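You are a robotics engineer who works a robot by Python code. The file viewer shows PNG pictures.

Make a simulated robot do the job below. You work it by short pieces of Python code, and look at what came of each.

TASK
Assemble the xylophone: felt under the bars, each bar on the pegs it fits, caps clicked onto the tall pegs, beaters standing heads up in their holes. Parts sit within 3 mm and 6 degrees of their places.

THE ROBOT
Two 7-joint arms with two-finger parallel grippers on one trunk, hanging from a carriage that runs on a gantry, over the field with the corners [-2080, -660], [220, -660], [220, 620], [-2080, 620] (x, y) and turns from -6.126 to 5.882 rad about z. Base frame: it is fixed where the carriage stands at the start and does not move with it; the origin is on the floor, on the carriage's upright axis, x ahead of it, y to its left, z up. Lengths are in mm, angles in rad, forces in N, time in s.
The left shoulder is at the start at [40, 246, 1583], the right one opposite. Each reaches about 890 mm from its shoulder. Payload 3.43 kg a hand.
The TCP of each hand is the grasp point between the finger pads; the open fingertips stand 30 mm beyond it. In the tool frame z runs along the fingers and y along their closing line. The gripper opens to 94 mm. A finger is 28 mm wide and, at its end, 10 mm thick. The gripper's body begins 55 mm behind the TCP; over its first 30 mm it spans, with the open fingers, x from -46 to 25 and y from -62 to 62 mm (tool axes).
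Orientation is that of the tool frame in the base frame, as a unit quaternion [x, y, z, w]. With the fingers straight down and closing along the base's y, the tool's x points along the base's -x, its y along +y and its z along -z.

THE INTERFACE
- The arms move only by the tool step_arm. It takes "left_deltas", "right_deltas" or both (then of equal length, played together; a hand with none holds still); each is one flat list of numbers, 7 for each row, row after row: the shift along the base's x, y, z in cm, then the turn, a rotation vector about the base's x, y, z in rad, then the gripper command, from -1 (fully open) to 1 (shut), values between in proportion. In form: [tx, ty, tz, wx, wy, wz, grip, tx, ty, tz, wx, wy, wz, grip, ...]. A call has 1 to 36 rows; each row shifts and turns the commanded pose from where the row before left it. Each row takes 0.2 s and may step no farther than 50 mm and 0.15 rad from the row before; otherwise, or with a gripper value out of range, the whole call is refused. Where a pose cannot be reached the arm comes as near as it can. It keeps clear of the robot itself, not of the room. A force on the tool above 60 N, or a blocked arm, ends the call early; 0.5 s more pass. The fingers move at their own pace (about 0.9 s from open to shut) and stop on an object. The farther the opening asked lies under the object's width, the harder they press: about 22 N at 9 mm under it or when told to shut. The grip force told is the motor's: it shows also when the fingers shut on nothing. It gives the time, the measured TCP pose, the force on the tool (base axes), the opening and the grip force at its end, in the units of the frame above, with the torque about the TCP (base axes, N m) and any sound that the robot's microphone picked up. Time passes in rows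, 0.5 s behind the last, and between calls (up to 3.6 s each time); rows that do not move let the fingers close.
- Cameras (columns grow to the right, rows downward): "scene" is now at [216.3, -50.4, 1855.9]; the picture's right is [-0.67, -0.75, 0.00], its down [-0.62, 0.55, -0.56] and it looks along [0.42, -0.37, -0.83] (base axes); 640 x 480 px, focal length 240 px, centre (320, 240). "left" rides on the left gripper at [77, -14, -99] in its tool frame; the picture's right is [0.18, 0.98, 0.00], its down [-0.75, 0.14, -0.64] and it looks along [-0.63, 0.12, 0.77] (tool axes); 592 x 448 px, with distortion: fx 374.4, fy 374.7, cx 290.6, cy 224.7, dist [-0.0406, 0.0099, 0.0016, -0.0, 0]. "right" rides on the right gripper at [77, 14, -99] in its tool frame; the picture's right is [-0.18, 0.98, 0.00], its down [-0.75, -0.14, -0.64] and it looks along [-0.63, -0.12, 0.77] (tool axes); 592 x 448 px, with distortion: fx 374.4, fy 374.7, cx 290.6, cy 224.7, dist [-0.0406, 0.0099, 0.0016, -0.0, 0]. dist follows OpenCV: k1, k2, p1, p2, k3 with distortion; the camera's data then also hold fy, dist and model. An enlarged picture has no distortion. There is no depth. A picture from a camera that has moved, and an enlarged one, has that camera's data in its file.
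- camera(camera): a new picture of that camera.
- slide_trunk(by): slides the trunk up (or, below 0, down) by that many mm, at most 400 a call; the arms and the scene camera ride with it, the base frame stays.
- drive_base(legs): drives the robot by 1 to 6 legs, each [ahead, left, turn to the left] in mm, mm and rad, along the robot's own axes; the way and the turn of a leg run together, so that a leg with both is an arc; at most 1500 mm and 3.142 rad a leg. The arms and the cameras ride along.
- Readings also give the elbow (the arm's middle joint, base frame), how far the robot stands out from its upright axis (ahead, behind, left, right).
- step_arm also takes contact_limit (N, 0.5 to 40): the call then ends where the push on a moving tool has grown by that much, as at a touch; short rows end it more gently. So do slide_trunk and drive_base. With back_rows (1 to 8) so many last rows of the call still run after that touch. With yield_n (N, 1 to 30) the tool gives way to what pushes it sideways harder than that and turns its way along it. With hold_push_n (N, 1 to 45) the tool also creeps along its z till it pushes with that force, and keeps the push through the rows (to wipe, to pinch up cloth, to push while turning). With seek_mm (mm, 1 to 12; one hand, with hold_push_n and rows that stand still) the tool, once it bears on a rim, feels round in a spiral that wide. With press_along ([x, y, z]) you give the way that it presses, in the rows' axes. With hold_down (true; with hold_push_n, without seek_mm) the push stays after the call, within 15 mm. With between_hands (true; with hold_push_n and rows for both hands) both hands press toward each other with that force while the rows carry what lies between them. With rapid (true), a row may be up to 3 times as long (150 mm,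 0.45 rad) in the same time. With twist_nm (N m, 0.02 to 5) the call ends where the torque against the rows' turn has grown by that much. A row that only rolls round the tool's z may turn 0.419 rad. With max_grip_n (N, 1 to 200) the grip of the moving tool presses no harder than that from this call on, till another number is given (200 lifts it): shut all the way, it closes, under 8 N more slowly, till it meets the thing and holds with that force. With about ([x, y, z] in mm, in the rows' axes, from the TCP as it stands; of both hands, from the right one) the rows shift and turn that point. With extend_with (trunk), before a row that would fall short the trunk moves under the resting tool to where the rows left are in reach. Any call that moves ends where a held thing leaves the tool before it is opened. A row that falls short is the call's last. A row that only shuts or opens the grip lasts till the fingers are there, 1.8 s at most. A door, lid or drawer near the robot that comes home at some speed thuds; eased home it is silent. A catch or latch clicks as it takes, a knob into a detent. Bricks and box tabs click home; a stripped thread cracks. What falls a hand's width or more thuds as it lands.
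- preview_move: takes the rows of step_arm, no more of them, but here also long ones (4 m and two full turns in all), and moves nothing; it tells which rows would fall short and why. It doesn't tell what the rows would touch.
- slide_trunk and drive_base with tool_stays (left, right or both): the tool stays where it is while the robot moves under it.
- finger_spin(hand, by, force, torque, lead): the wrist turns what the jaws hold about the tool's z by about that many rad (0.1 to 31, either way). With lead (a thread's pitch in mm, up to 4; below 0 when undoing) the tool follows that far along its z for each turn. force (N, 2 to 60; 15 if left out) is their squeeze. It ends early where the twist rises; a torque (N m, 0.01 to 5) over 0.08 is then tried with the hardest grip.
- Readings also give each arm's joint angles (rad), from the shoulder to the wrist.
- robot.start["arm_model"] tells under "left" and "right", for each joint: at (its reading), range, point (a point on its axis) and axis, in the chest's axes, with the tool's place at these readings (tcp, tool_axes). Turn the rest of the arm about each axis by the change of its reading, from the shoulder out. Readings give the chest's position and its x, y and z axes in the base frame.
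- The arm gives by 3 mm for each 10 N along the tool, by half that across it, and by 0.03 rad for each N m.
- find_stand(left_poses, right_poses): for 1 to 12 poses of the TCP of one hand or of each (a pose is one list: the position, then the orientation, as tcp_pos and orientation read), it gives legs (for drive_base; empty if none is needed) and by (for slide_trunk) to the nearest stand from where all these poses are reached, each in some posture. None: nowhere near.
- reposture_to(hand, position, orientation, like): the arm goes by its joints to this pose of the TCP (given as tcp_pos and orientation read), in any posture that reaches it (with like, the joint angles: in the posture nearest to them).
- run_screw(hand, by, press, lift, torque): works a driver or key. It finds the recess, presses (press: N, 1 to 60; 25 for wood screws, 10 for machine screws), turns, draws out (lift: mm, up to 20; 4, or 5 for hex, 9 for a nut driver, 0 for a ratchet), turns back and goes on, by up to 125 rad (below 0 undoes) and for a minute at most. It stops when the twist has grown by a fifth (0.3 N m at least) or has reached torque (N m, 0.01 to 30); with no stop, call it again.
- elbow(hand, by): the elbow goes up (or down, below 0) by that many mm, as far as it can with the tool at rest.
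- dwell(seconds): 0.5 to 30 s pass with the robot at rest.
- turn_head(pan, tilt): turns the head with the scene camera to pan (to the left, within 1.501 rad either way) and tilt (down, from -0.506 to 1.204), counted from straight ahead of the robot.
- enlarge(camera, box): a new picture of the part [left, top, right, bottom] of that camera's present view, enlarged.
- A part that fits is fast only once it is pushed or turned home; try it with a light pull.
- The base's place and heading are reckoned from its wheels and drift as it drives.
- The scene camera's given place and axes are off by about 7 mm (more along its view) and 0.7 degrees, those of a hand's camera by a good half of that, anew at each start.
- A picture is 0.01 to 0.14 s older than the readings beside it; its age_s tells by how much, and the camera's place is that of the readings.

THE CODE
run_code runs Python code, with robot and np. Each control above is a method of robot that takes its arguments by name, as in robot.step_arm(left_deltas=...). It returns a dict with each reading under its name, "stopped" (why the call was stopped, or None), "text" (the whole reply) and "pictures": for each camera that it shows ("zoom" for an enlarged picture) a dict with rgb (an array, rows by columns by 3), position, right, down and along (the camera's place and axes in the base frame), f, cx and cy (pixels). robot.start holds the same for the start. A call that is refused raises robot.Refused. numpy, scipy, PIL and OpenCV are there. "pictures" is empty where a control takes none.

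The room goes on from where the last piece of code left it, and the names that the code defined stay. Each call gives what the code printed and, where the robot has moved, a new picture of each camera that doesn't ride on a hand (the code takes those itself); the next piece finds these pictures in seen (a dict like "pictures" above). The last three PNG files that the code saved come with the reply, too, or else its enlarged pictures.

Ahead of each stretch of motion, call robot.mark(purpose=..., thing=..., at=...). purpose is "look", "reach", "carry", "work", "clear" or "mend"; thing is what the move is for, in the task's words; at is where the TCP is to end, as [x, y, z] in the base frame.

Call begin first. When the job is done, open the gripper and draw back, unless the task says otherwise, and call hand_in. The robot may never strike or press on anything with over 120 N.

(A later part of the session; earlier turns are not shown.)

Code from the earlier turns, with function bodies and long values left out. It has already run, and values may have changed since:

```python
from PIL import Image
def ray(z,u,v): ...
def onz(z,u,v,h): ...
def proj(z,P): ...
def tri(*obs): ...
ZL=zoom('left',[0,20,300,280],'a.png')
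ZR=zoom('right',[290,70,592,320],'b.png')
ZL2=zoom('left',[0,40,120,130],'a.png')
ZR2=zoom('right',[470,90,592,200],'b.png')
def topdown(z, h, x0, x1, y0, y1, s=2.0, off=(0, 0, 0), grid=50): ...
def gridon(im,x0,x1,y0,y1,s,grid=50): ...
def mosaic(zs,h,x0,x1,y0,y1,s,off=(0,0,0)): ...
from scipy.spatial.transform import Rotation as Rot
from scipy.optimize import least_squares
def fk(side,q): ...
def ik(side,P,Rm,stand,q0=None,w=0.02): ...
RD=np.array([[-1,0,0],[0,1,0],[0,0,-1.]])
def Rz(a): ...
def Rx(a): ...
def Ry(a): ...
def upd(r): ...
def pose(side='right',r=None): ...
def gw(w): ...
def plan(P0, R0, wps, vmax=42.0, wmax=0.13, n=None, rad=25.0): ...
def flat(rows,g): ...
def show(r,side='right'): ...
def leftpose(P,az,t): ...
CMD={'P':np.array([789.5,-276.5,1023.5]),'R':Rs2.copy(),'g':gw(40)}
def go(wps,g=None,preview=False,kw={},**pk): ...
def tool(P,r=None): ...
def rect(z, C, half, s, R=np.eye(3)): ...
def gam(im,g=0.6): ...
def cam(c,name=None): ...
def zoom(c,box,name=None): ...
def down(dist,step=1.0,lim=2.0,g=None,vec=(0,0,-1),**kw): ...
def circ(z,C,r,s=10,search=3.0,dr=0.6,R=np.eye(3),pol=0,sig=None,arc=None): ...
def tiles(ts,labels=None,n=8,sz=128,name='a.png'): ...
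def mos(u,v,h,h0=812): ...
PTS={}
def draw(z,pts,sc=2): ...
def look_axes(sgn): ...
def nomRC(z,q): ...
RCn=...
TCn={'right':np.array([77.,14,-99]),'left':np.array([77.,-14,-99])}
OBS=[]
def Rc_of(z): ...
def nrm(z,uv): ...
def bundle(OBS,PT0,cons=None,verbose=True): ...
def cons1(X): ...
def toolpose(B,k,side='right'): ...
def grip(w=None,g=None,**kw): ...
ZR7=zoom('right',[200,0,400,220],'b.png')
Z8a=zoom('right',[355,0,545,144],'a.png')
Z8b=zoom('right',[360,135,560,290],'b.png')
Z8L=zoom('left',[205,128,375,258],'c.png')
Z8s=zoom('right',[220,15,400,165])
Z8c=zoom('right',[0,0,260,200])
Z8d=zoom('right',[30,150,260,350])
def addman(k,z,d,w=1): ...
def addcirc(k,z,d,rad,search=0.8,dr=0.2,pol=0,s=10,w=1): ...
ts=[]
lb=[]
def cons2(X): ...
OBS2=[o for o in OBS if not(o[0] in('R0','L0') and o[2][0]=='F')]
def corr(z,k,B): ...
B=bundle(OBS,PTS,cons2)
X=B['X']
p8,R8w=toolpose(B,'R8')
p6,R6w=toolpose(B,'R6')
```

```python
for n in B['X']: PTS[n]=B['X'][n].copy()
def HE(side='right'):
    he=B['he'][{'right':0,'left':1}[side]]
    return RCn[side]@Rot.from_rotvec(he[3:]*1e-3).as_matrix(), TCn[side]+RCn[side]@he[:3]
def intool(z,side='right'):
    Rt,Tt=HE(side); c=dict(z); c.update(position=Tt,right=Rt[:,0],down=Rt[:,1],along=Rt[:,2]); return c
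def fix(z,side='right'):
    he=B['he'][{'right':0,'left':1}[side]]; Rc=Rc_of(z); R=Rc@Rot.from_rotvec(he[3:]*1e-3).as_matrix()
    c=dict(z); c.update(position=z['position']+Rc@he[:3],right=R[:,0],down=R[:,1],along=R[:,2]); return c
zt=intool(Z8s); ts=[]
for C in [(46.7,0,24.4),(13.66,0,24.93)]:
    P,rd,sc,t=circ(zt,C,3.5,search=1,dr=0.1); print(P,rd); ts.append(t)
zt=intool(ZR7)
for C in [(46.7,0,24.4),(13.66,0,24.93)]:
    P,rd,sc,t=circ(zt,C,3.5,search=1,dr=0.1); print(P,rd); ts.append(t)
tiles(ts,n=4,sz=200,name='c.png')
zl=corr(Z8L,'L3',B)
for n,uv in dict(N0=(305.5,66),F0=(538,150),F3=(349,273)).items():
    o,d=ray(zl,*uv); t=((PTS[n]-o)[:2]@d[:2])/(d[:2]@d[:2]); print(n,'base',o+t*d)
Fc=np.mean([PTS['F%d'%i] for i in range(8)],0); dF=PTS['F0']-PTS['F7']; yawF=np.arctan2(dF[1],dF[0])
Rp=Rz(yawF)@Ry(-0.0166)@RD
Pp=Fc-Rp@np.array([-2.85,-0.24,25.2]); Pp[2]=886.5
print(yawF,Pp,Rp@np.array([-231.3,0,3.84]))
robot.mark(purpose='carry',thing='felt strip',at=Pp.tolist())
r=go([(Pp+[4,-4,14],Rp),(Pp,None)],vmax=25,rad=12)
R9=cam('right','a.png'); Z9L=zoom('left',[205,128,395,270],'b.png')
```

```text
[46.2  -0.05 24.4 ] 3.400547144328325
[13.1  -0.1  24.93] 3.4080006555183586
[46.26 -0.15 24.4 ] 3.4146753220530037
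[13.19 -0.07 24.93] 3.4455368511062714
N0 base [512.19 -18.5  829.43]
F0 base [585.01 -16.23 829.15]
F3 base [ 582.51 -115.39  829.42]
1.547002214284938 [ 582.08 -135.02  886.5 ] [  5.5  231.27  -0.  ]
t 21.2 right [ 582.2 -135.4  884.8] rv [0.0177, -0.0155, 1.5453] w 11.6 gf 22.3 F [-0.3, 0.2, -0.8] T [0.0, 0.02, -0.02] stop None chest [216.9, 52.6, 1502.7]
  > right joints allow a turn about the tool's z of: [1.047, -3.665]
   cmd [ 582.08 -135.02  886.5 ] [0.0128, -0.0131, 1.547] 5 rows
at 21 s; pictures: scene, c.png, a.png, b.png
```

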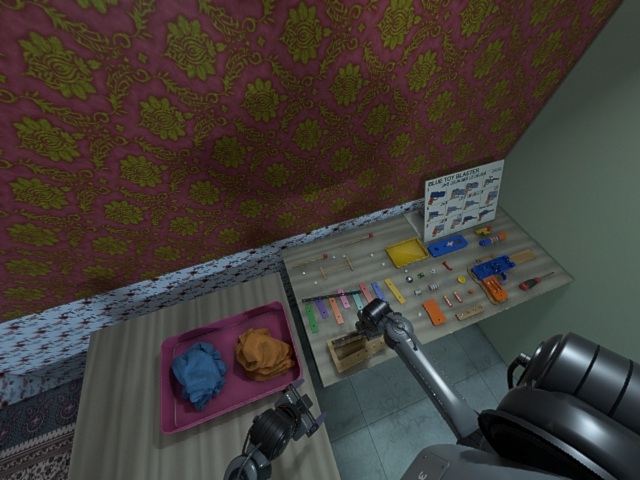

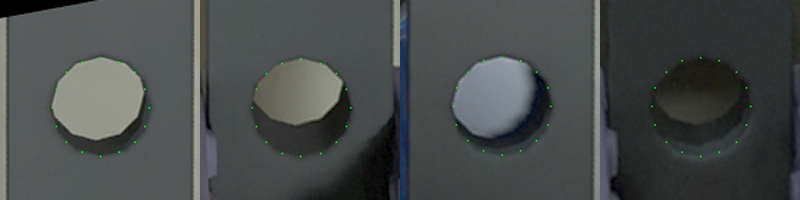

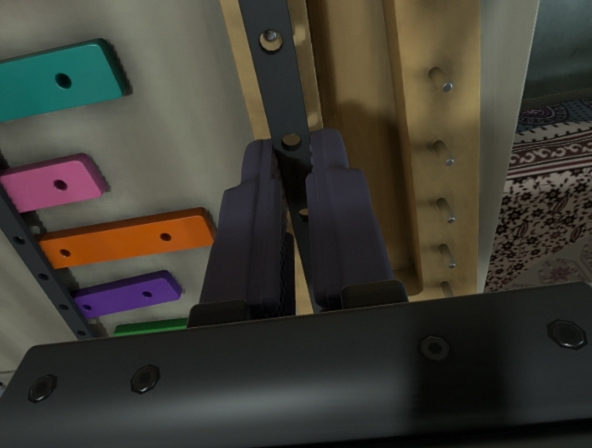

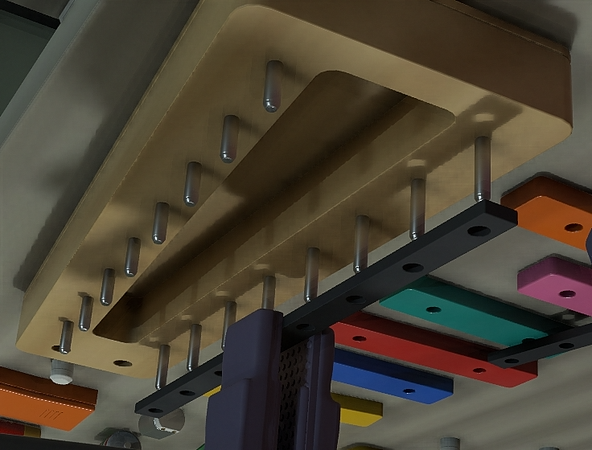

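```python
def near_zoom(c,z,P,half=26):
    u,v=proj(z,P)[0]; W,H=(592,448) if c!='scene' else (640,480)
    hw=half*W/H
    u=np.clip(u,hw,W-hw); v=np.clip(v,half,H-half)
    return zoom(c,[u-hw,v-half,u+hw,v+half])
def setpose(z,R,P):
    c=dict(z); c.update(position=P,right=R[:,0],down=R[:,1],along=R[:,2]); return c
def pnp(z0,obs,sp=1.0,sr=0.002):
    # obs: (unit ray in camera, world point, sigma mm)
    R0_=Rc_of(z0); P0=z0['position']
    D=np.array([o[0] for o in obs]); X=np.array([o[1] for o in obs]); sg=np.array([o[2] for o in obs])
    def err(x):
        R=Rot.from_rotvec(x[3:]*1e-3).as_matrix()@R0_
        return np.cross((X-P0-x[:3])@R,D)
    def f(x):
        e=err(x)/sg[:,None]; m=np.linalg.norm(e,axis=1,keepdims=True); e=e/(1+(m/2)**2)**.3
        return np.r_[e.ravel(),x[:3]/sp,x[3:]*1e-3/sr]
    s=least_squares(f,np.zeros(6)); x=s.x
    return Rot.from_rotvec(x[3:]*1e-3).as_matrix()@R0_,P0+x[:3],x,np.linalg.norm(err(x),axis=1)
RAD={'N':(1.65,0.25),'F':(1.65,0.25),'H':(4.3,0.5),'s':(3.45,.1),'c':(6.7,.2)}
def locate(names,z=None,c='right',name='c.png',search=1.5,extra=[]):
    z=z or cam(c); z0=fix(z,c); R,P=Rc_of(z0),z0['position']
    zs={n:near_zoom(c,z0,PTS[n],37) for n in names}
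    for it in range(2):
        obs=[];ts=[];lb=[]
        for n in names:
            rad,dr=RAD.get(n[0],(3.5,0.12)); zz=setpose(zs[n],R,P)
            Q,rd,sc,t=circ(zz,PTS[n],rad,s=20 if rad<2 else 10,search=search if it==0 else 0.6,dr=dr,pol=-1 if n[0]=='c' else 0)
            v=(Q-P)@R; obs.append((v/np.linalg.norm(v),PTS[n],0.12 if rad<2 else 0.25)); ts.append(t); lb.append('%s %.2f'%(n,rd))
        R,P,x,res=pnp(z0,obs)
    Rt,Tt=HE(c); Rw=R@Rt.T; p=P-Rw@Tt
    print('pnp',x,'res',dict(zip(names,res.round(2).tolist())))
    tiles(ts+extra,lb+['']*len(extra),n=min(8,len(ts)+len(extra)),sz=130,name=name)
    return p,Rw,R,P
p9,R9w,Rc9,Pc9=locate(['F5','N1','N2','N3','N4','tN','pN','oN','oF','vN'],R9)
print(p9,Rot.from_matrix(R9w@RD.T).as_rotvec()*1000)
SH=np.array([[46.2+33.05*(2-i),-0.07,24.4-0.55*(2-i)] for i in range(8)])  # strip holes in tool
W=p9+SH@R9w.T
for i in range(8): print(i,W[i]-PTS['F%d'%(7-i)])
zl=corr(Z9L,'L3',B)
Image.fromarray(draw(zl,{**{'h%d'%i:W[i] for i in range(8)},**{n:PTS[n] for n in PTS if n[0] in 'NF'}})).save('b.png')
Z9h=zoom('right',[235,10,315,70]); Image.fromarray(gam(Z9h['rgb'])).save('a.png')
```

```text
pnp [-0.03  0.76 -0.1   0.03 -0.05  0.9 ] res {'F5': 0.1, 'N1': 0.11, 'N2': 0.17, 'N3': 0.09, 'N4': 0.14, 'tN': 0.12, 'pN': 0.2, 'oN': 0.6, 'oF': 0.18, 'vN': 0.13}
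[ 581.74 -136.15  885.52] [  13.13  -11.9  1545.66]
0 [-0.67 -0.64  9.84]
1 [-0.62 -0.63  9.81]
2 [-0.58 -0.63  9.78]
3 [-0.54 -0.62  9.74]
4 [-0.5  -0.62  9.7 ]
5 [-0.46 -0.61  9.67]
6 [-0.41 -0.6   9.63]
7 [-0.36 -0.6   9.59]
at 21 s; pictures: c.png, b.png, a.png
```

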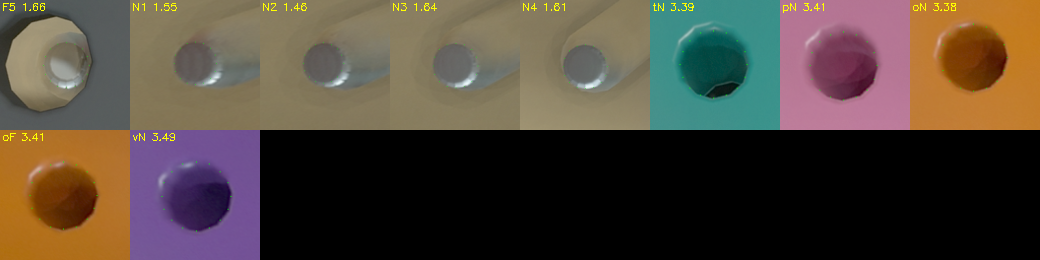

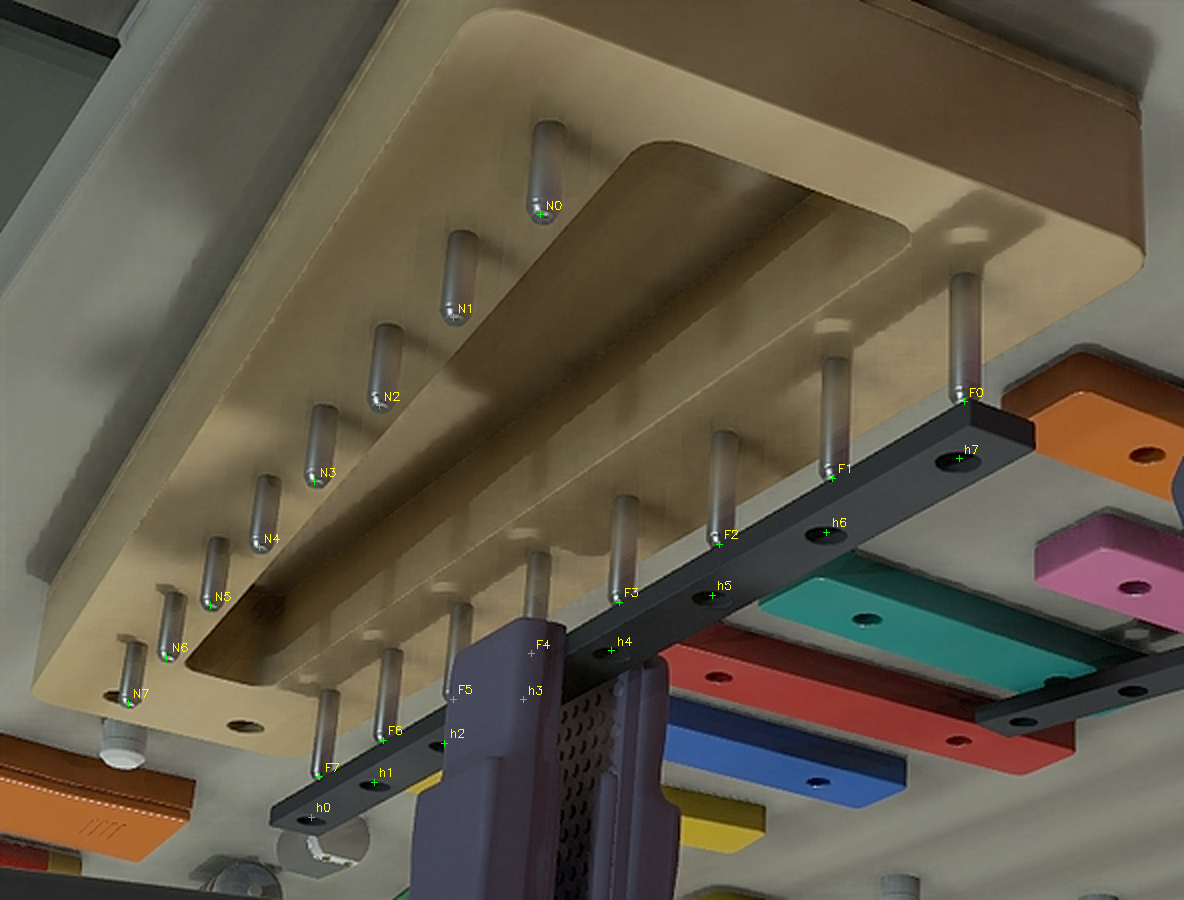

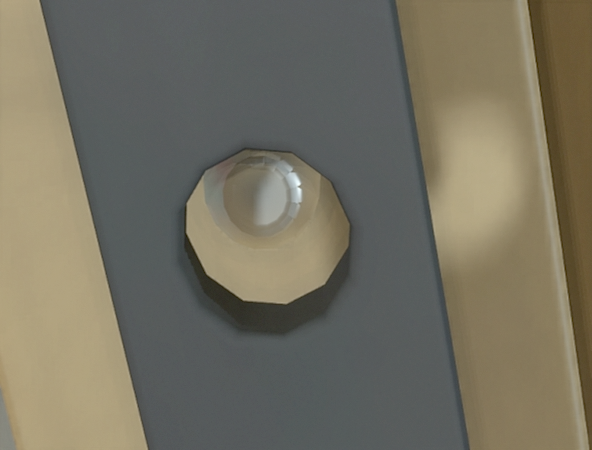

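```python
def seq(steps,dxy=(0,0),lim=3.0,g=None,rv=(0,0,0),**kw):
    rows=np.zeros((len(steps),6)); rows[:,2]=-np.array(steps)/10; rows[0,:2]=np.array(dxy)/10; rows[0,3:]=rv
    g=CMD['g'] if g is None else g
    if lim: kw['contact_limit']=lim
    r=upd(robot.step_arm(right_deltas=flat(rows,g),**kw)); CMD['g']=float(np.atleast_1d(g)[-1])
    CMD['R']=Rot.from_rotvec(rv).as_matrix()@CMD['R']
    CMD['P']=CMD['P']+np.r_[dxy,-sum(steps)]
    if r['stopped']: CMD['P'][2]=pose()[0][2]
    show(r); return r
robot.mark(purpose='carry',thing='felt strip',at=[582.5,-134.5,860])
r=seq([1,2,1.5,1.5,2,3,4,4,3,2,1.2,1,1],(0.5,0.6),3.0)
R10=cam('right','a.png'); Z10L=zoom('left',[205,128,395,270],'b.png')
```

```text
t 22.9 right [ 583.5 -135.5  879.2] rv [0.0155, -0.0133, 1.5453] w 11.6 gf 21.8 F [-0.5, 0.3, -0.4] T [0.03, -0.01, -0.01] stop stopped in row 6 (right hand): the force on the tool changed by as much as was asked; the commanded pose now lies on the row's line, as far along as the tool got chest [216.9, 52.6, 1502.7]
  > right joints allow a turn about the tool's z of: [1.047, -3.665]
  > stopped in row 6 (right hand): the force on the tool changed by as much as was asked; the commanded pose now lies on the row's line, as far along as the tool got
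at 23 s; pictures: scene, a.png, b.png
```

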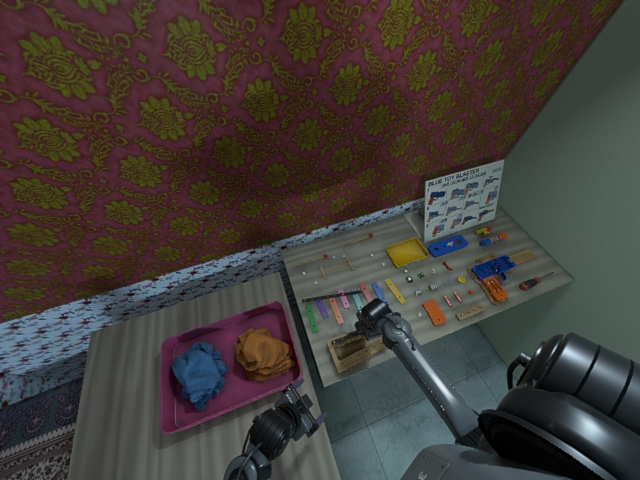

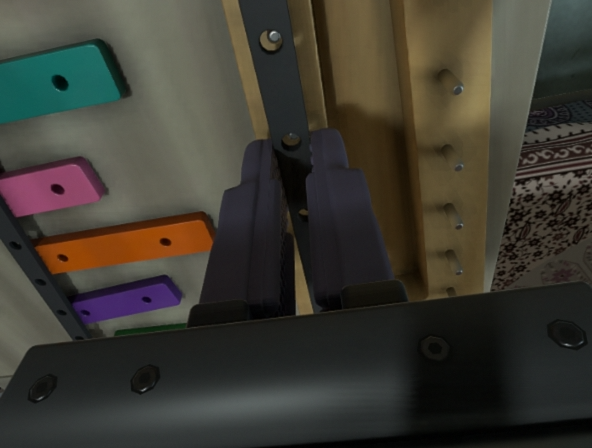

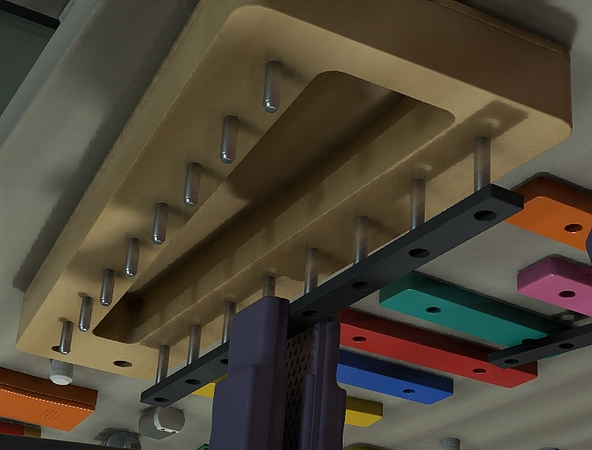

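```python
def stripcheck(row,names,SH,z=None):
    p,Rw,Rc,Pc=locate(names,z)
    W=p+SH@Rw.T
    print(p,Rot.from_matrix(Rw@RD.T).as_rotvec()*1000)
    for i in (0,2,7): print(i,W[i]-PTS[row+'%d'%(7-i)])
    ZL_=zoom('left',[205,128,395,270]); zl=corr(ZL_,'L3',B)
    Image.fromarray(draw(zl,{**{'h%d'%i:W[i] for i in range(8)},**{n:PTS[n] for n in PTS if n[0] in 'NF'}})).save('b.png')
    Zh=zoom('right',[205,10,385,165]); Image.fromarray(gam(Zh['rgb'])).save('a.png')
    for C in SH[2:4]:
        P,rd,sc,t=circ(intool(Zh),C,3.45,search=1,dr=0.1); print('in hand',P,rd)
    return p,Rw,W
p,Rw,W=stripcheck('F',['F5','N1','N2','N3','N4','tN','pN','oF','vN'],SH,R10)
```

```text
pnp [ 0.17  0.51 -0.74 -1.48 -0.28 -1.2 ] res {'F5': 0.37, 'N1': 0.18, 'N2': 0.14, 'N3': 0.12, 'N4': 0.15, 'tN': 0.13, 'pN': 0.25, 'oF': 0.24, 'vN': 0.04}
[ 583.4  -135.36  879.8 ] [  13.52  -13.41 1545.65]
0 [1.01 0.18 3.98]
2 [1.1  0.19 4.  ]
7 [1.32 0.22 4.02]
in hand [46.2  -0.13 24.4 ] 3.3936795096879893
in hand [13.06 -0.07 24.95] 3.417725395761562
at 23 s; pictures: c.png, b.png, a.png
```

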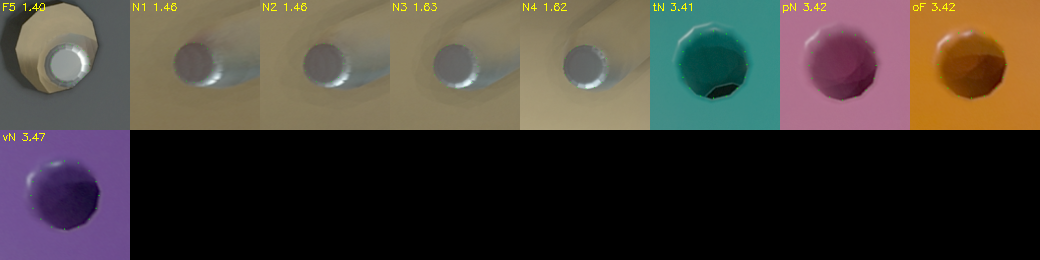

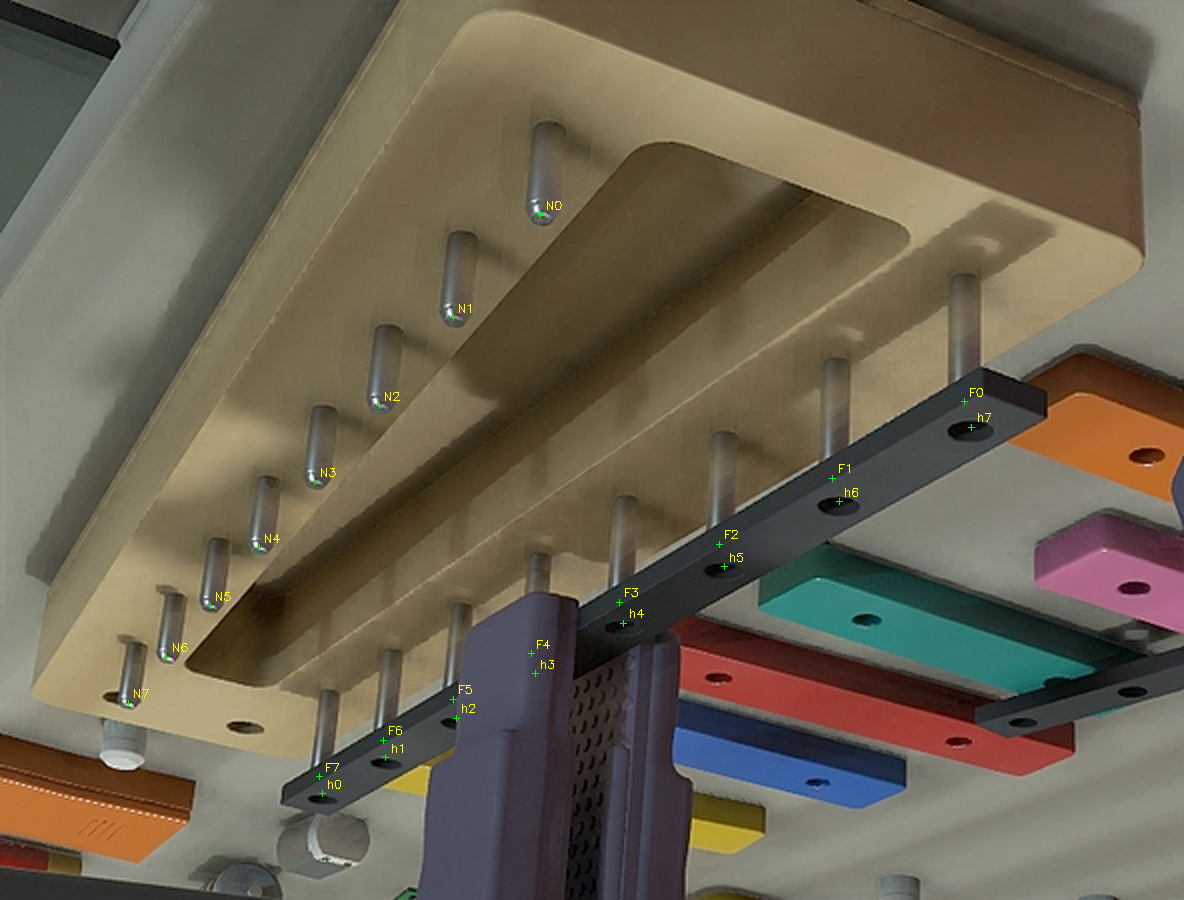

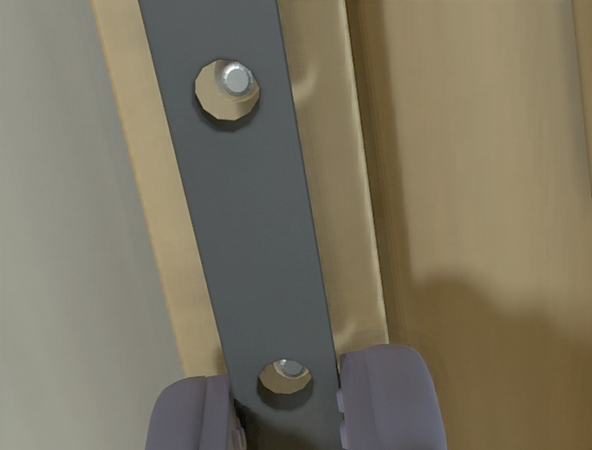

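```python
r=seq([0.3,1,2,3,4,4,3,1.5,1,1,1],(-1.0,-0.1),4.0)
p,Rw,W=stripcheck('F',['F5','F4','N2','N3','N4','tN','pN','oF'],SH)
```

```text
t 25.6 right [ 580.6 -134.8  860.2] rv [0.0133, -0.0133, 1.5453] w 11.6 gf 22.1 F [0.5, -0.4, 0.4] T [-0.01, 0.0, 0.02] stop stopped in row 11 (right hand): the force on the tool changed by as much as was asked; the commanded pose now lies on the row's line, as far along as the tool got chest [217.0, 52.6, 1502.7]
  > right joints allow a turn about the tool's z of: [0.873, -3.665]
  > stopped in row 11 (right hand): the force on the tool changed by as much as was asked; the commanded pose now lies on the row's line, as far along as the tool got
pnp [ 0.03  1.2  -0.78  0.09 -0.22 -0.41] res {'F5': 0.29, 'F4': 0.06, 'N2': 0.16, 'N3': 0.04, 'N4': 0.07, 'tN': 0.09, 'pN': 0.13, 'oF': 0.08}
[ 581.81 -135.22  860.17] [  11.68  -11.58 1545.17]
0 [ -0.64   0.26 -15.39]
2 [ -0.52   0.27 -15.53]
7 [ -0.22   0.3  -15.9 ]
in hand [46.07  0.06 24.4 ] 3.4952840178726383
in hand [13.01 -0.12 24.95] 3.4788418077128114
at 26 s; pictures: scene, c.png, b.png, a.png
```

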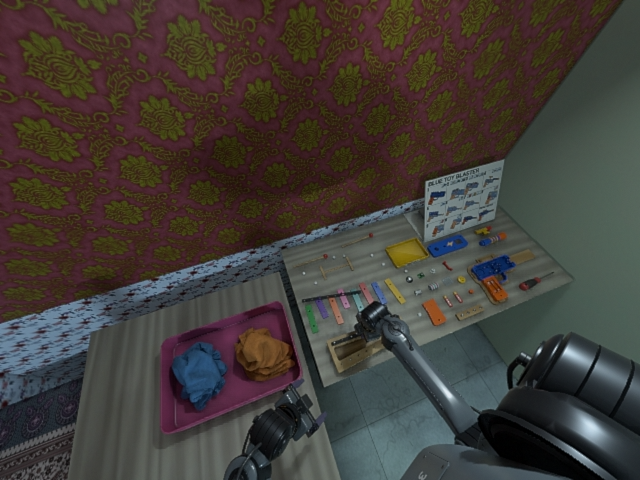

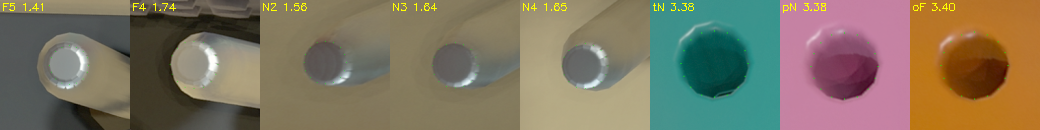

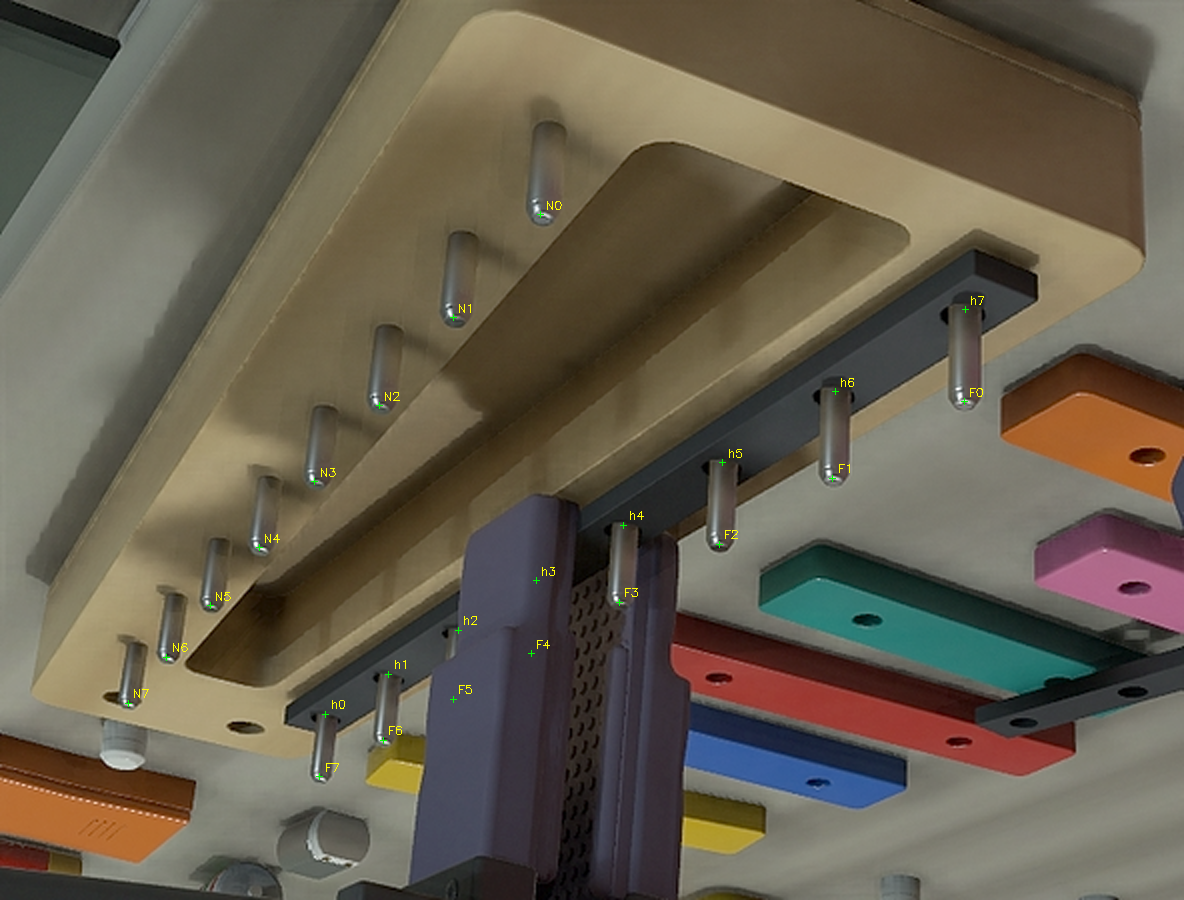

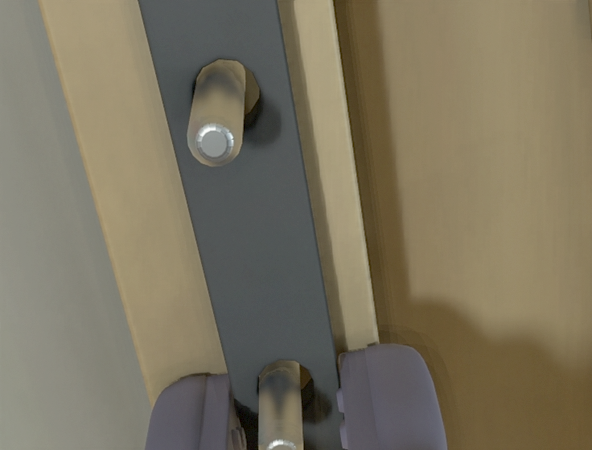

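```python
def show(r,side='right'):
    P,R=pose(side,r); e=Rot.from_matrix(R@RD.T).as_rotvec()
    print('t',r['time'],side,P,'rv',np.round(e,4).tolist(),'w',r[side+'_gripper_width'],'gf',r[side+'_grasp_force'],'F',r[side+'_wrist_force'],'T',r[side+'_wrist_torque'],'chest z',r['chest position'][2])
    known=('time','left_','right_','trunk','robot x','stands out','chest','head pan','right joints allow','left joints allow')
    for l in r['text'].split('\n'):
        if not l.startswith(known): print('  >',l)
CMD['P']=np.array([581.6,-134.6,860.2])
robot.mark(purpose='clear',thing='felt strip',at=[582,-135,895])
r=grip(w=30)
c1=(PTS['s1_0']+PTS['s1_7'])/2; d1=PTS['s1_0']-PTS['s1_7']; yaw1=np.arctan2(d1[1],d1[0]); print(c1,yaw1)
robot.mark(purpose='reach',thing='second felt strip',at=[c1[0],c1[1],839])
R1s=Rz(yaw1)@RD
r=go([((582,-135,905),None),((c1[0]-15,c1[1]-5,895),R1s),((c1[0],c1[1],856),None)],rad=20)
R11=cam('right','a.png')
p,Rw,_,_=locate(['s1_5','s1_4','s1_3','pN','oN','vN'],R11)
print(p,Rot.from_matrix(Rw@RD.T).as_rotvec()*1000)
L11=zoom('left',[205,128,395,270],'b.png')
```

```text
t 26.4 right [ 582.  -136.5  860.6] rv [0.0133, -0.0133, 1.5453] w 30.2 gf 0.1 F [-0.2, -0.7, 0.1] T [-0.03, -0.03, 0.01] chest z 1502.7
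[764.1  -78.84 813.2 ] 1.377268156644835
t 28.5 right [766.5 -76.7 857.3] rv [0.0043, 0.0022, 1.3782] w 30.2 gf 0.1 F [0.7, -0.6, -0.1] T [-0.02, -0.01, 0.02] chest z 1502.7
   cmd [764.1  -78.84 856.  ] [0.0, 0.0, 1.3773] 8 rows
pnp [-0.25 -1.    1.61 -0.15  0.52 -0.6 ] res {'s1_5': 0.13, 's1_4': 0.05, 's1_3': 0.16, 'pN': 0.83, 'oN': 0.36, 'vN': 0.24}
[765.76 -78.37 859.4 ] [   2.54    4.77 1379.28]
at 28 s; pictures: scene, a.png, c.png, b.png
```

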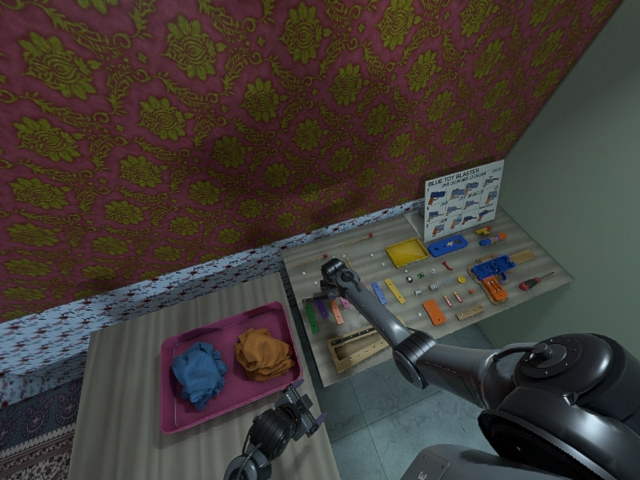

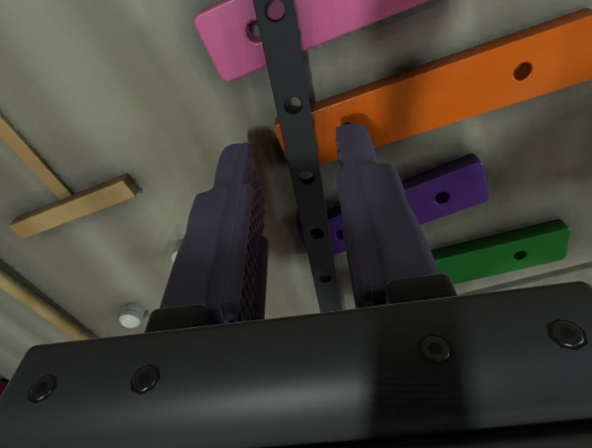

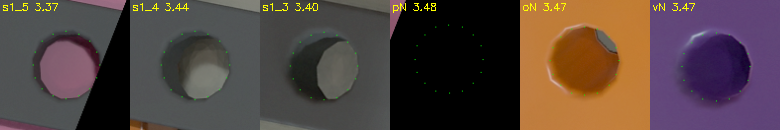

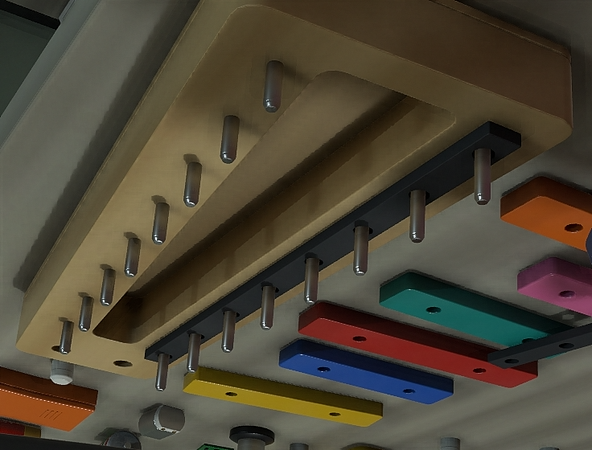

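```python
_locate=locate
def locate(names,z=None,c='right',**k):
    z=z or cam(c); z0=fix(z,c)
    ok=[n for n in names if (lambda uv:14<uv[0]<578 and 12<uv[1]<436)(proj(z0,PTS[n])[0])]
    return _locate(ok,z,c,**k)
p,Rw,_,_=locate(['s1_4','s1_3','s1_2','oN','vN','gN'],R11)
print(p,Rot.from_matrix(Rw@RD.T).as_rotvec()*1000)
def sync(p): CMD['P']=np.array(p,float)
sync(p)
tip=p+Rw@[0,0,30]
d=c1[:2]-(p+Rw@[0,0,27.5])[:2]; print(d,tip)
dz=p[2]-838.7
r=seq([dz*.3,dz*.35,dz*.2,dz*.1,dz*.05],d,2.5)
p,Rw,_,_=locate(['s1_5','s1_4','s1_3','s1_2','oN','vN'])
print(p,Rot.from_matrix(Rw@RD.T).as_rotvec()*1000)
for i in (0,3,4,7): print((PTS['s1_%d'%i]-p)@Rw)
Z12=zoom('right',[200,0,400,220],'a.png')
```

```text
pnp [-0.12 -0.86  1.32 -0.16  0.52 -0.54] res {'s1_4': 0.03, 's1_3': 0.08, 's1_2': 0.13, 'oN': 0.61, 'vN': 0.17, 'gN': 0.05}
[765.89 -78.23 859.12] [   2.53    4.77 1379.35]
[-1.66 -0.59] [765.75 -78.26 829.12]
t 30.1 right [761.9 -80.  839.5] rv [0.0043, 0.0022, 1.381] w 30.2 gf 0.1 F [-0.3, -0.1, 0.2] T [0.0, 0.02, 0.01] chest z 1502.7
  > stopped in row 5 (right hand): the force on the tool changed by as much as was asked; the commanded pose now lies on the row's line, as far along as the tool got
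pnp [-0.2  -0.83  0.   -0.64  0.78 -0.9 ] res {'s1_5': 0.11, 's1_4': 0.03, 's1_3': 0.11, 's1_2': 0.21, 'oN': 0.84, 'vN': 0.09}
[762.89 -79.9  839.68] [   2.92    3.62 1379.12]
[-116.96   -1.3    26.38]
[-17.82  -1.13  26.46]
[15.23 -1.07 26.49]
[114.38  -0.88  26.59]
at 30 s; pictures: scene, c.png, a.png
```

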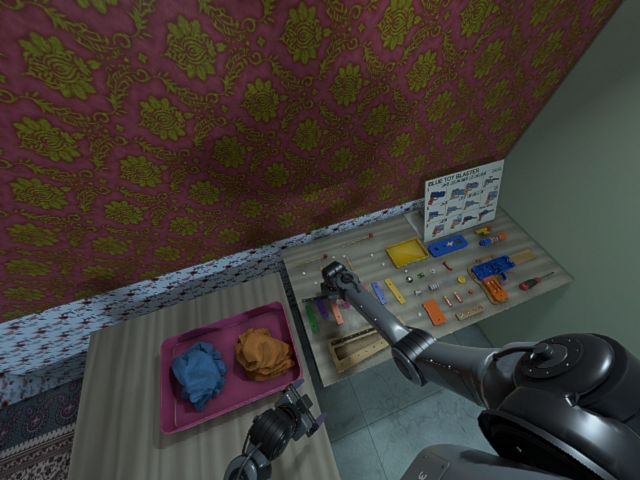

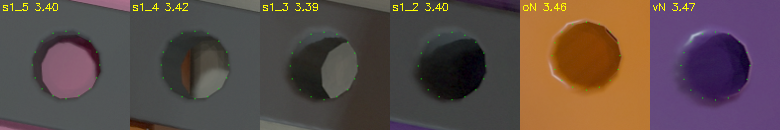

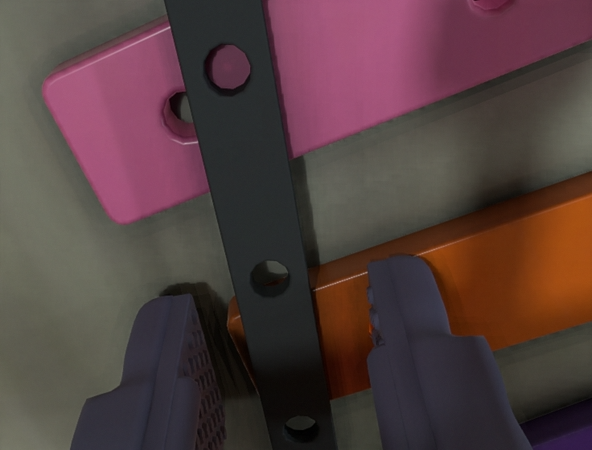

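```python
CMD['P']=np.array([762.44,-79.43,839.2])
OFF=np.array([0.7,-0.8,0.4])   # actual minus commanded after slow descents
r=grip(g=1.0)
Z13=zoom('right',[205,10,385,165])
SH=[]
for C in [(48.3,0,26.5),(15.2,0,26.5)]:
    P,rd,sc,t=circ(intool(Z13),C,3.45,search=1.5,dr=0.1); print('in hand',P,rd); SH.append(P)
x3=(SH[0][0]+SH[1][0])/2-33.05/2; y0=(SH[0][1]+SH[1][1])/2
SH=np.array([[x3+33.05*(3-i),y0,26.5] for i in range(8)])
Nc=np.mean([PTS['N%d'%i] for i in range(8)],0); dN=PTS['N0']-PTS['N7']; yawN=np.arctan2(dN[1],dN[0])
Rp=Rz(yawN)@RD
Pp=Nc-Rp@SH.mean(0)-OFF; Pp[2]=880.5
print(Pp,yawN)
if 10<r['right_gripper_width']<13.5:
    robot.mark(purpose='carry',thing='second felt strip',at=[Pp[0],Pp[1],861])
    rows=np.vstack([plan(CMD['P'],CMD['R'],[(CMD['P']+[0,0,66],None),(Pp+[25,0,27],Rp),(Pp+[0,0,10],None)],rad=22),[[0,0,-.5,0,0,0],[0,0,-.3,0,0,0],[0,0,-.2,0,0,0]]])
    r=upd(robot.step_arm(right_deltas=flat(rows,1.0))); show(r); CMD['P']=Pp.copy(); CMD['R']=Rp
    R14=cam('right')
    p,Rw,W=stripcheck('N',['N5','F5','F4','F3','F2','oN','pN','tN'],SH,R14)
    print('actual-cmd',p-CMD['P'])
```

```text
t 30.9 right [762.2 -80.3 838.6] rv [0.0043, 0.0, 1.381] w 12.0 gf 21.8 F [0.0, 0.1, -0.6] T [0.01, 0.01, -0.02] chest z 1502.7
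in hand [47.56 -0.1  26.5 ] 3.39382786469388
in hand [14.47 -0.03 26.5 ] 3.429763012877763
[ 521.6  -134.88  880.5 ] 1.6556175972126674
t 33.8 right [ 521.3 -135.1  879.8] rv [0.0, 0.0022, 1.6543] w 12.0 gf 21.6 F [0.6, 0.1, 0.5] T [0.0, 0.0, 0.01] chest z 1503.0
pnp [ 0.03  1.47 -0.6   0.16  1.12  2.36] res {'N5': 0.02, 'F5': 0.04, 'F4': 0.11, 'F3': 0.09, 'F2': 0.01, 'oN': 0.52}
[ 521.52 -135.62  879.57] [  -0.44    3.83 1653.63]
0 [-1.06 -0.03  9.49]
2 [-0.91 -0.02  9.31]
7 [-0.61  0.01  8.87]
in hand [47.49 -0.11 26.5 ] 3.3788916589606286
in hand [14.44 -0.07 26.5 ] 3.414089420094567
actual-cmd [-0.07 -0.74 -0.93]
at 34 s; pictures: scene, c.png, b.png, a.png
```

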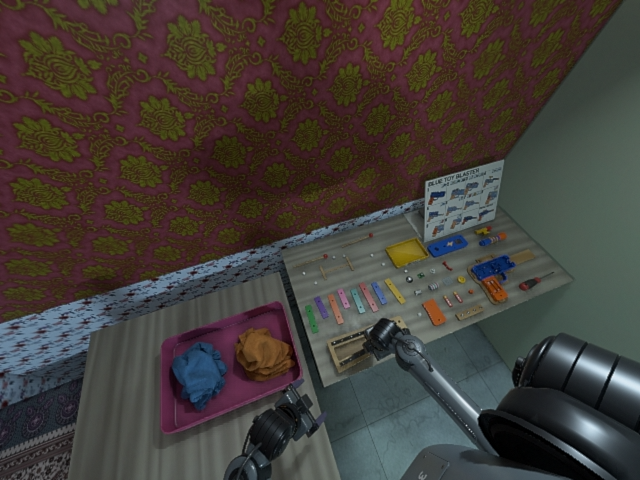

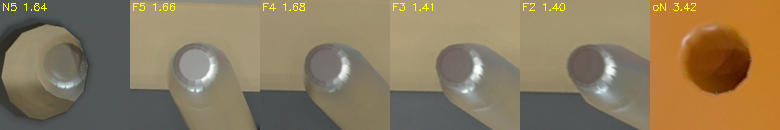

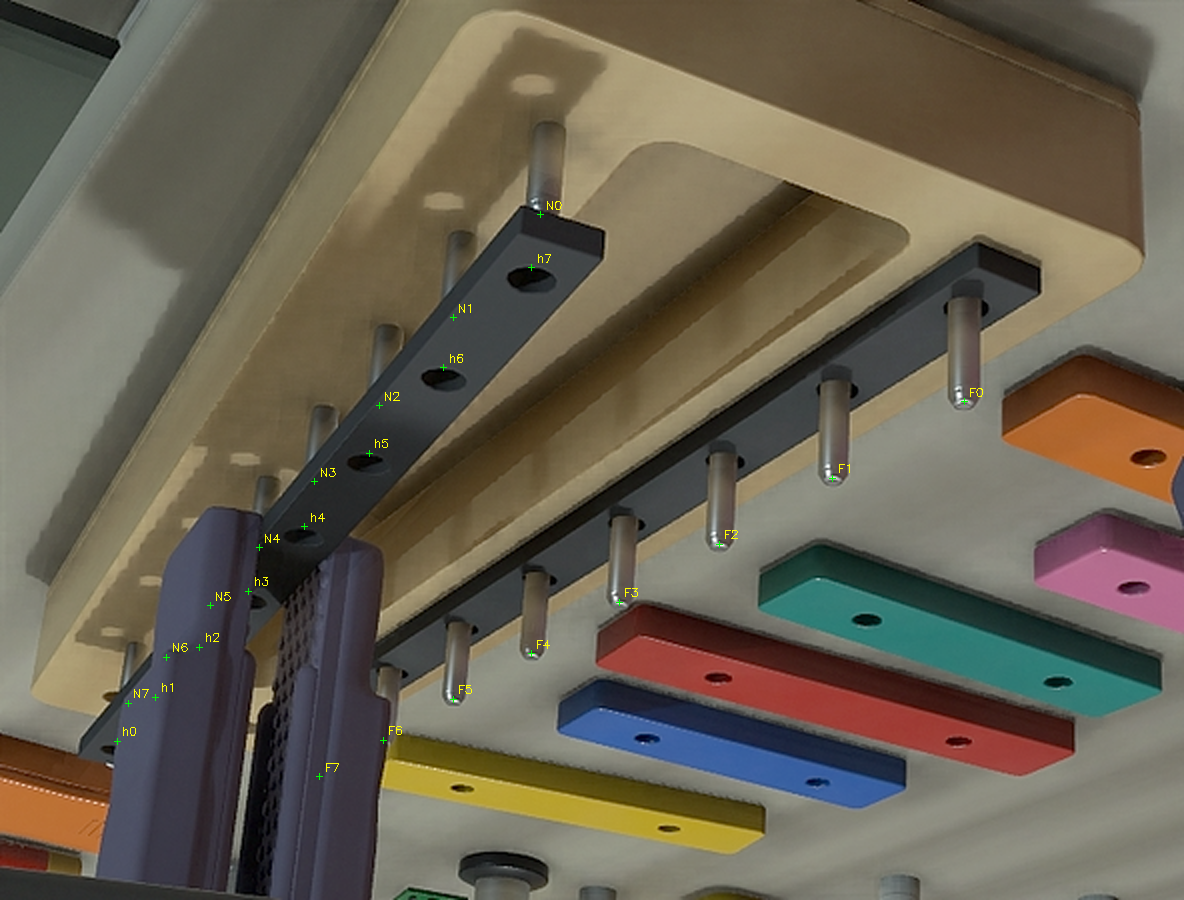

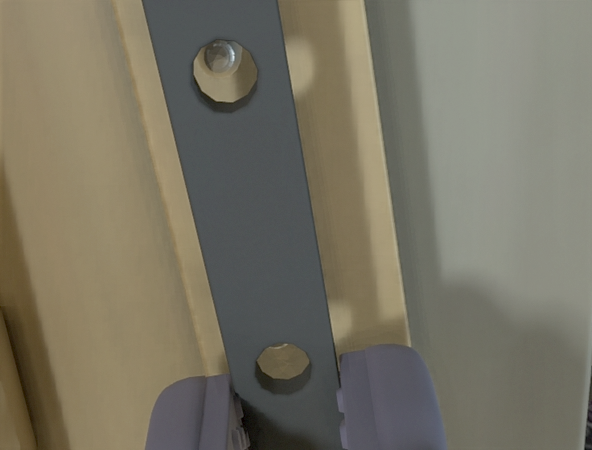

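```python
r=seq([1.5,2,1.5,1.5,2,3,3,2.5,1.5,1,1],(0.5,0),4.0)
p,Rw,W=stripcheck('N',['N5','N4','F4','F3','F2'],SH)
print('actual-cmd',p-CMD['P'])
```

```text
t 36.3 right [ 521.7 -134.8  861.4] rv [0.0, 0.0022, 1.6543] w 12.0 gf 21.6 F [-0.1, -1.0, -0.2] T [0.01, 0.0, 0.02] chest z 1503.0
pnp [ 1.24  1.18 -1.34  0.19  0.56  0.24] res {'N5': 0.09, 'N4': 0.19, 'F4': 0.14, 'F3': 0.04, 'F2': 0.05}
[ 522.1  -134.8   860.17] [  -2.46    3.36 1652.15]
0 [-0.61  0.74 -9.79]
2 [ -0.36   0.77 -10.04]
7 [  0.19   0.82 -10.65]
in hand [47.39 -0.13 26.5 ] 3.5499997696982235
in hand [14.47 -0.05 26.5 ] 3.4440211114699593
actual-cmd [0.01 0.08 0.17]
at 36 s; pictures: scene, c.png, b.png, a.png
```

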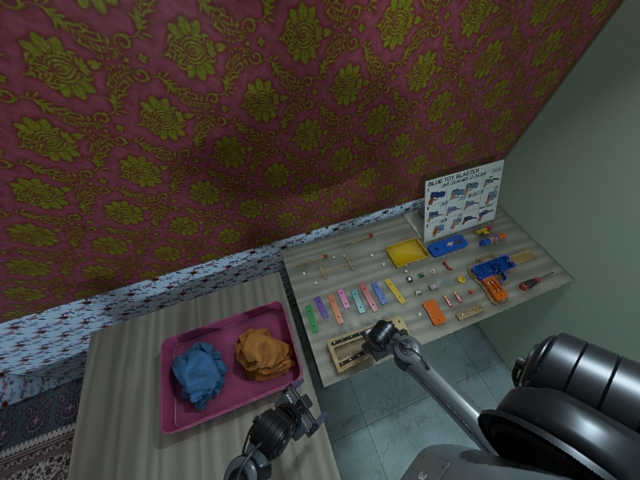

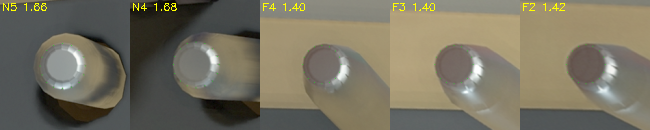

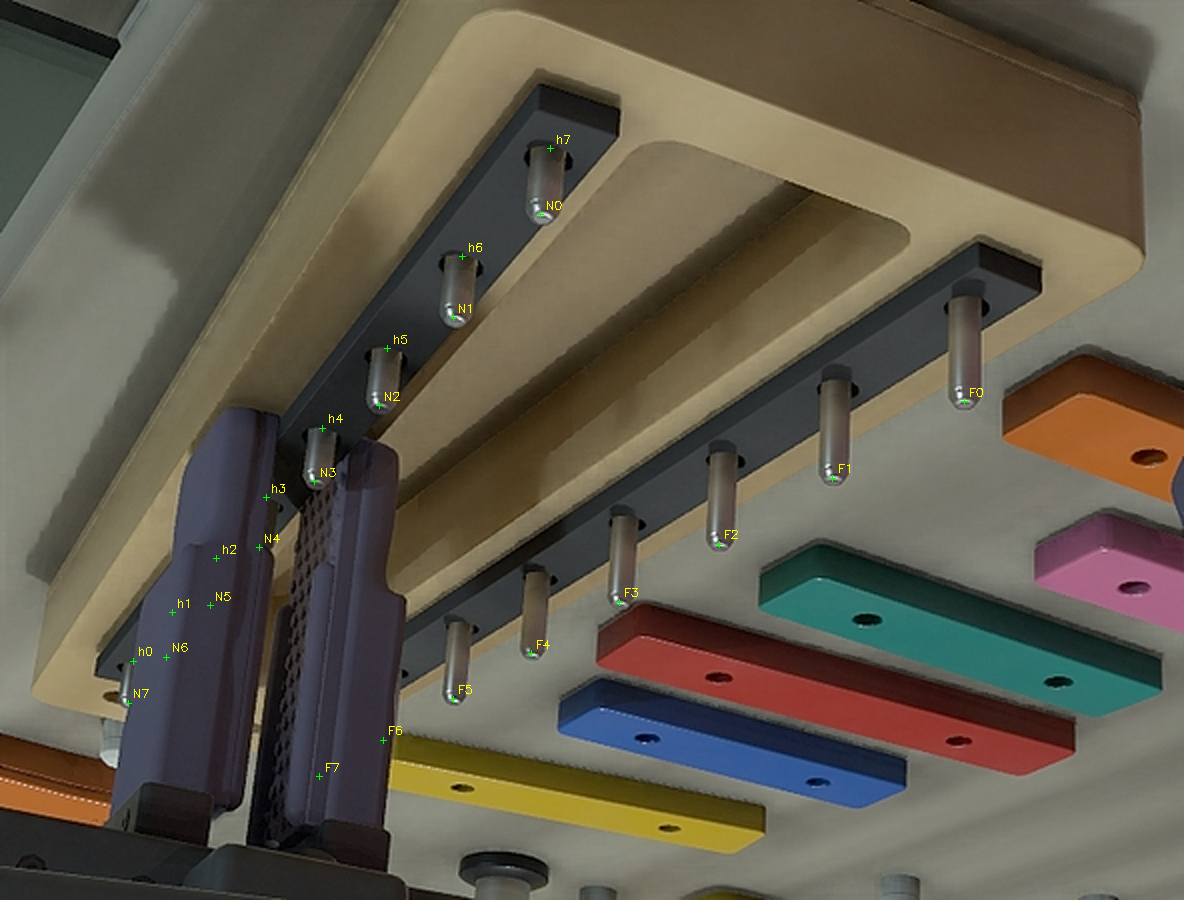

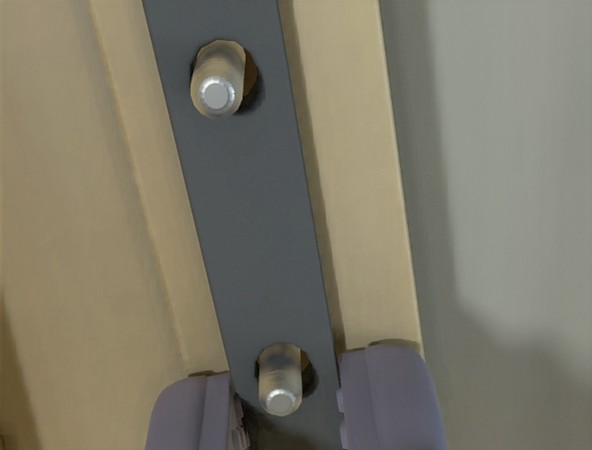

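```python
ZS2=zoom('scene',[300,268,412,352]); 
for c,(dx) in dict(p=47.7,t=58.5,b=54.9).items():
    dy={'p':-1.0,'t':-3,'b':0}[c]
    PTS[c+'F']=PTS[c+'N']+[dx,dy,0]
# coarse pose from clicked points first
Image.fromarray(draw(ZS2,{n:PTS[n] for n in PTS if n[1:] in('N','F')})).save('a.png')
```

```text
at 36 s; pictures: a.png
```

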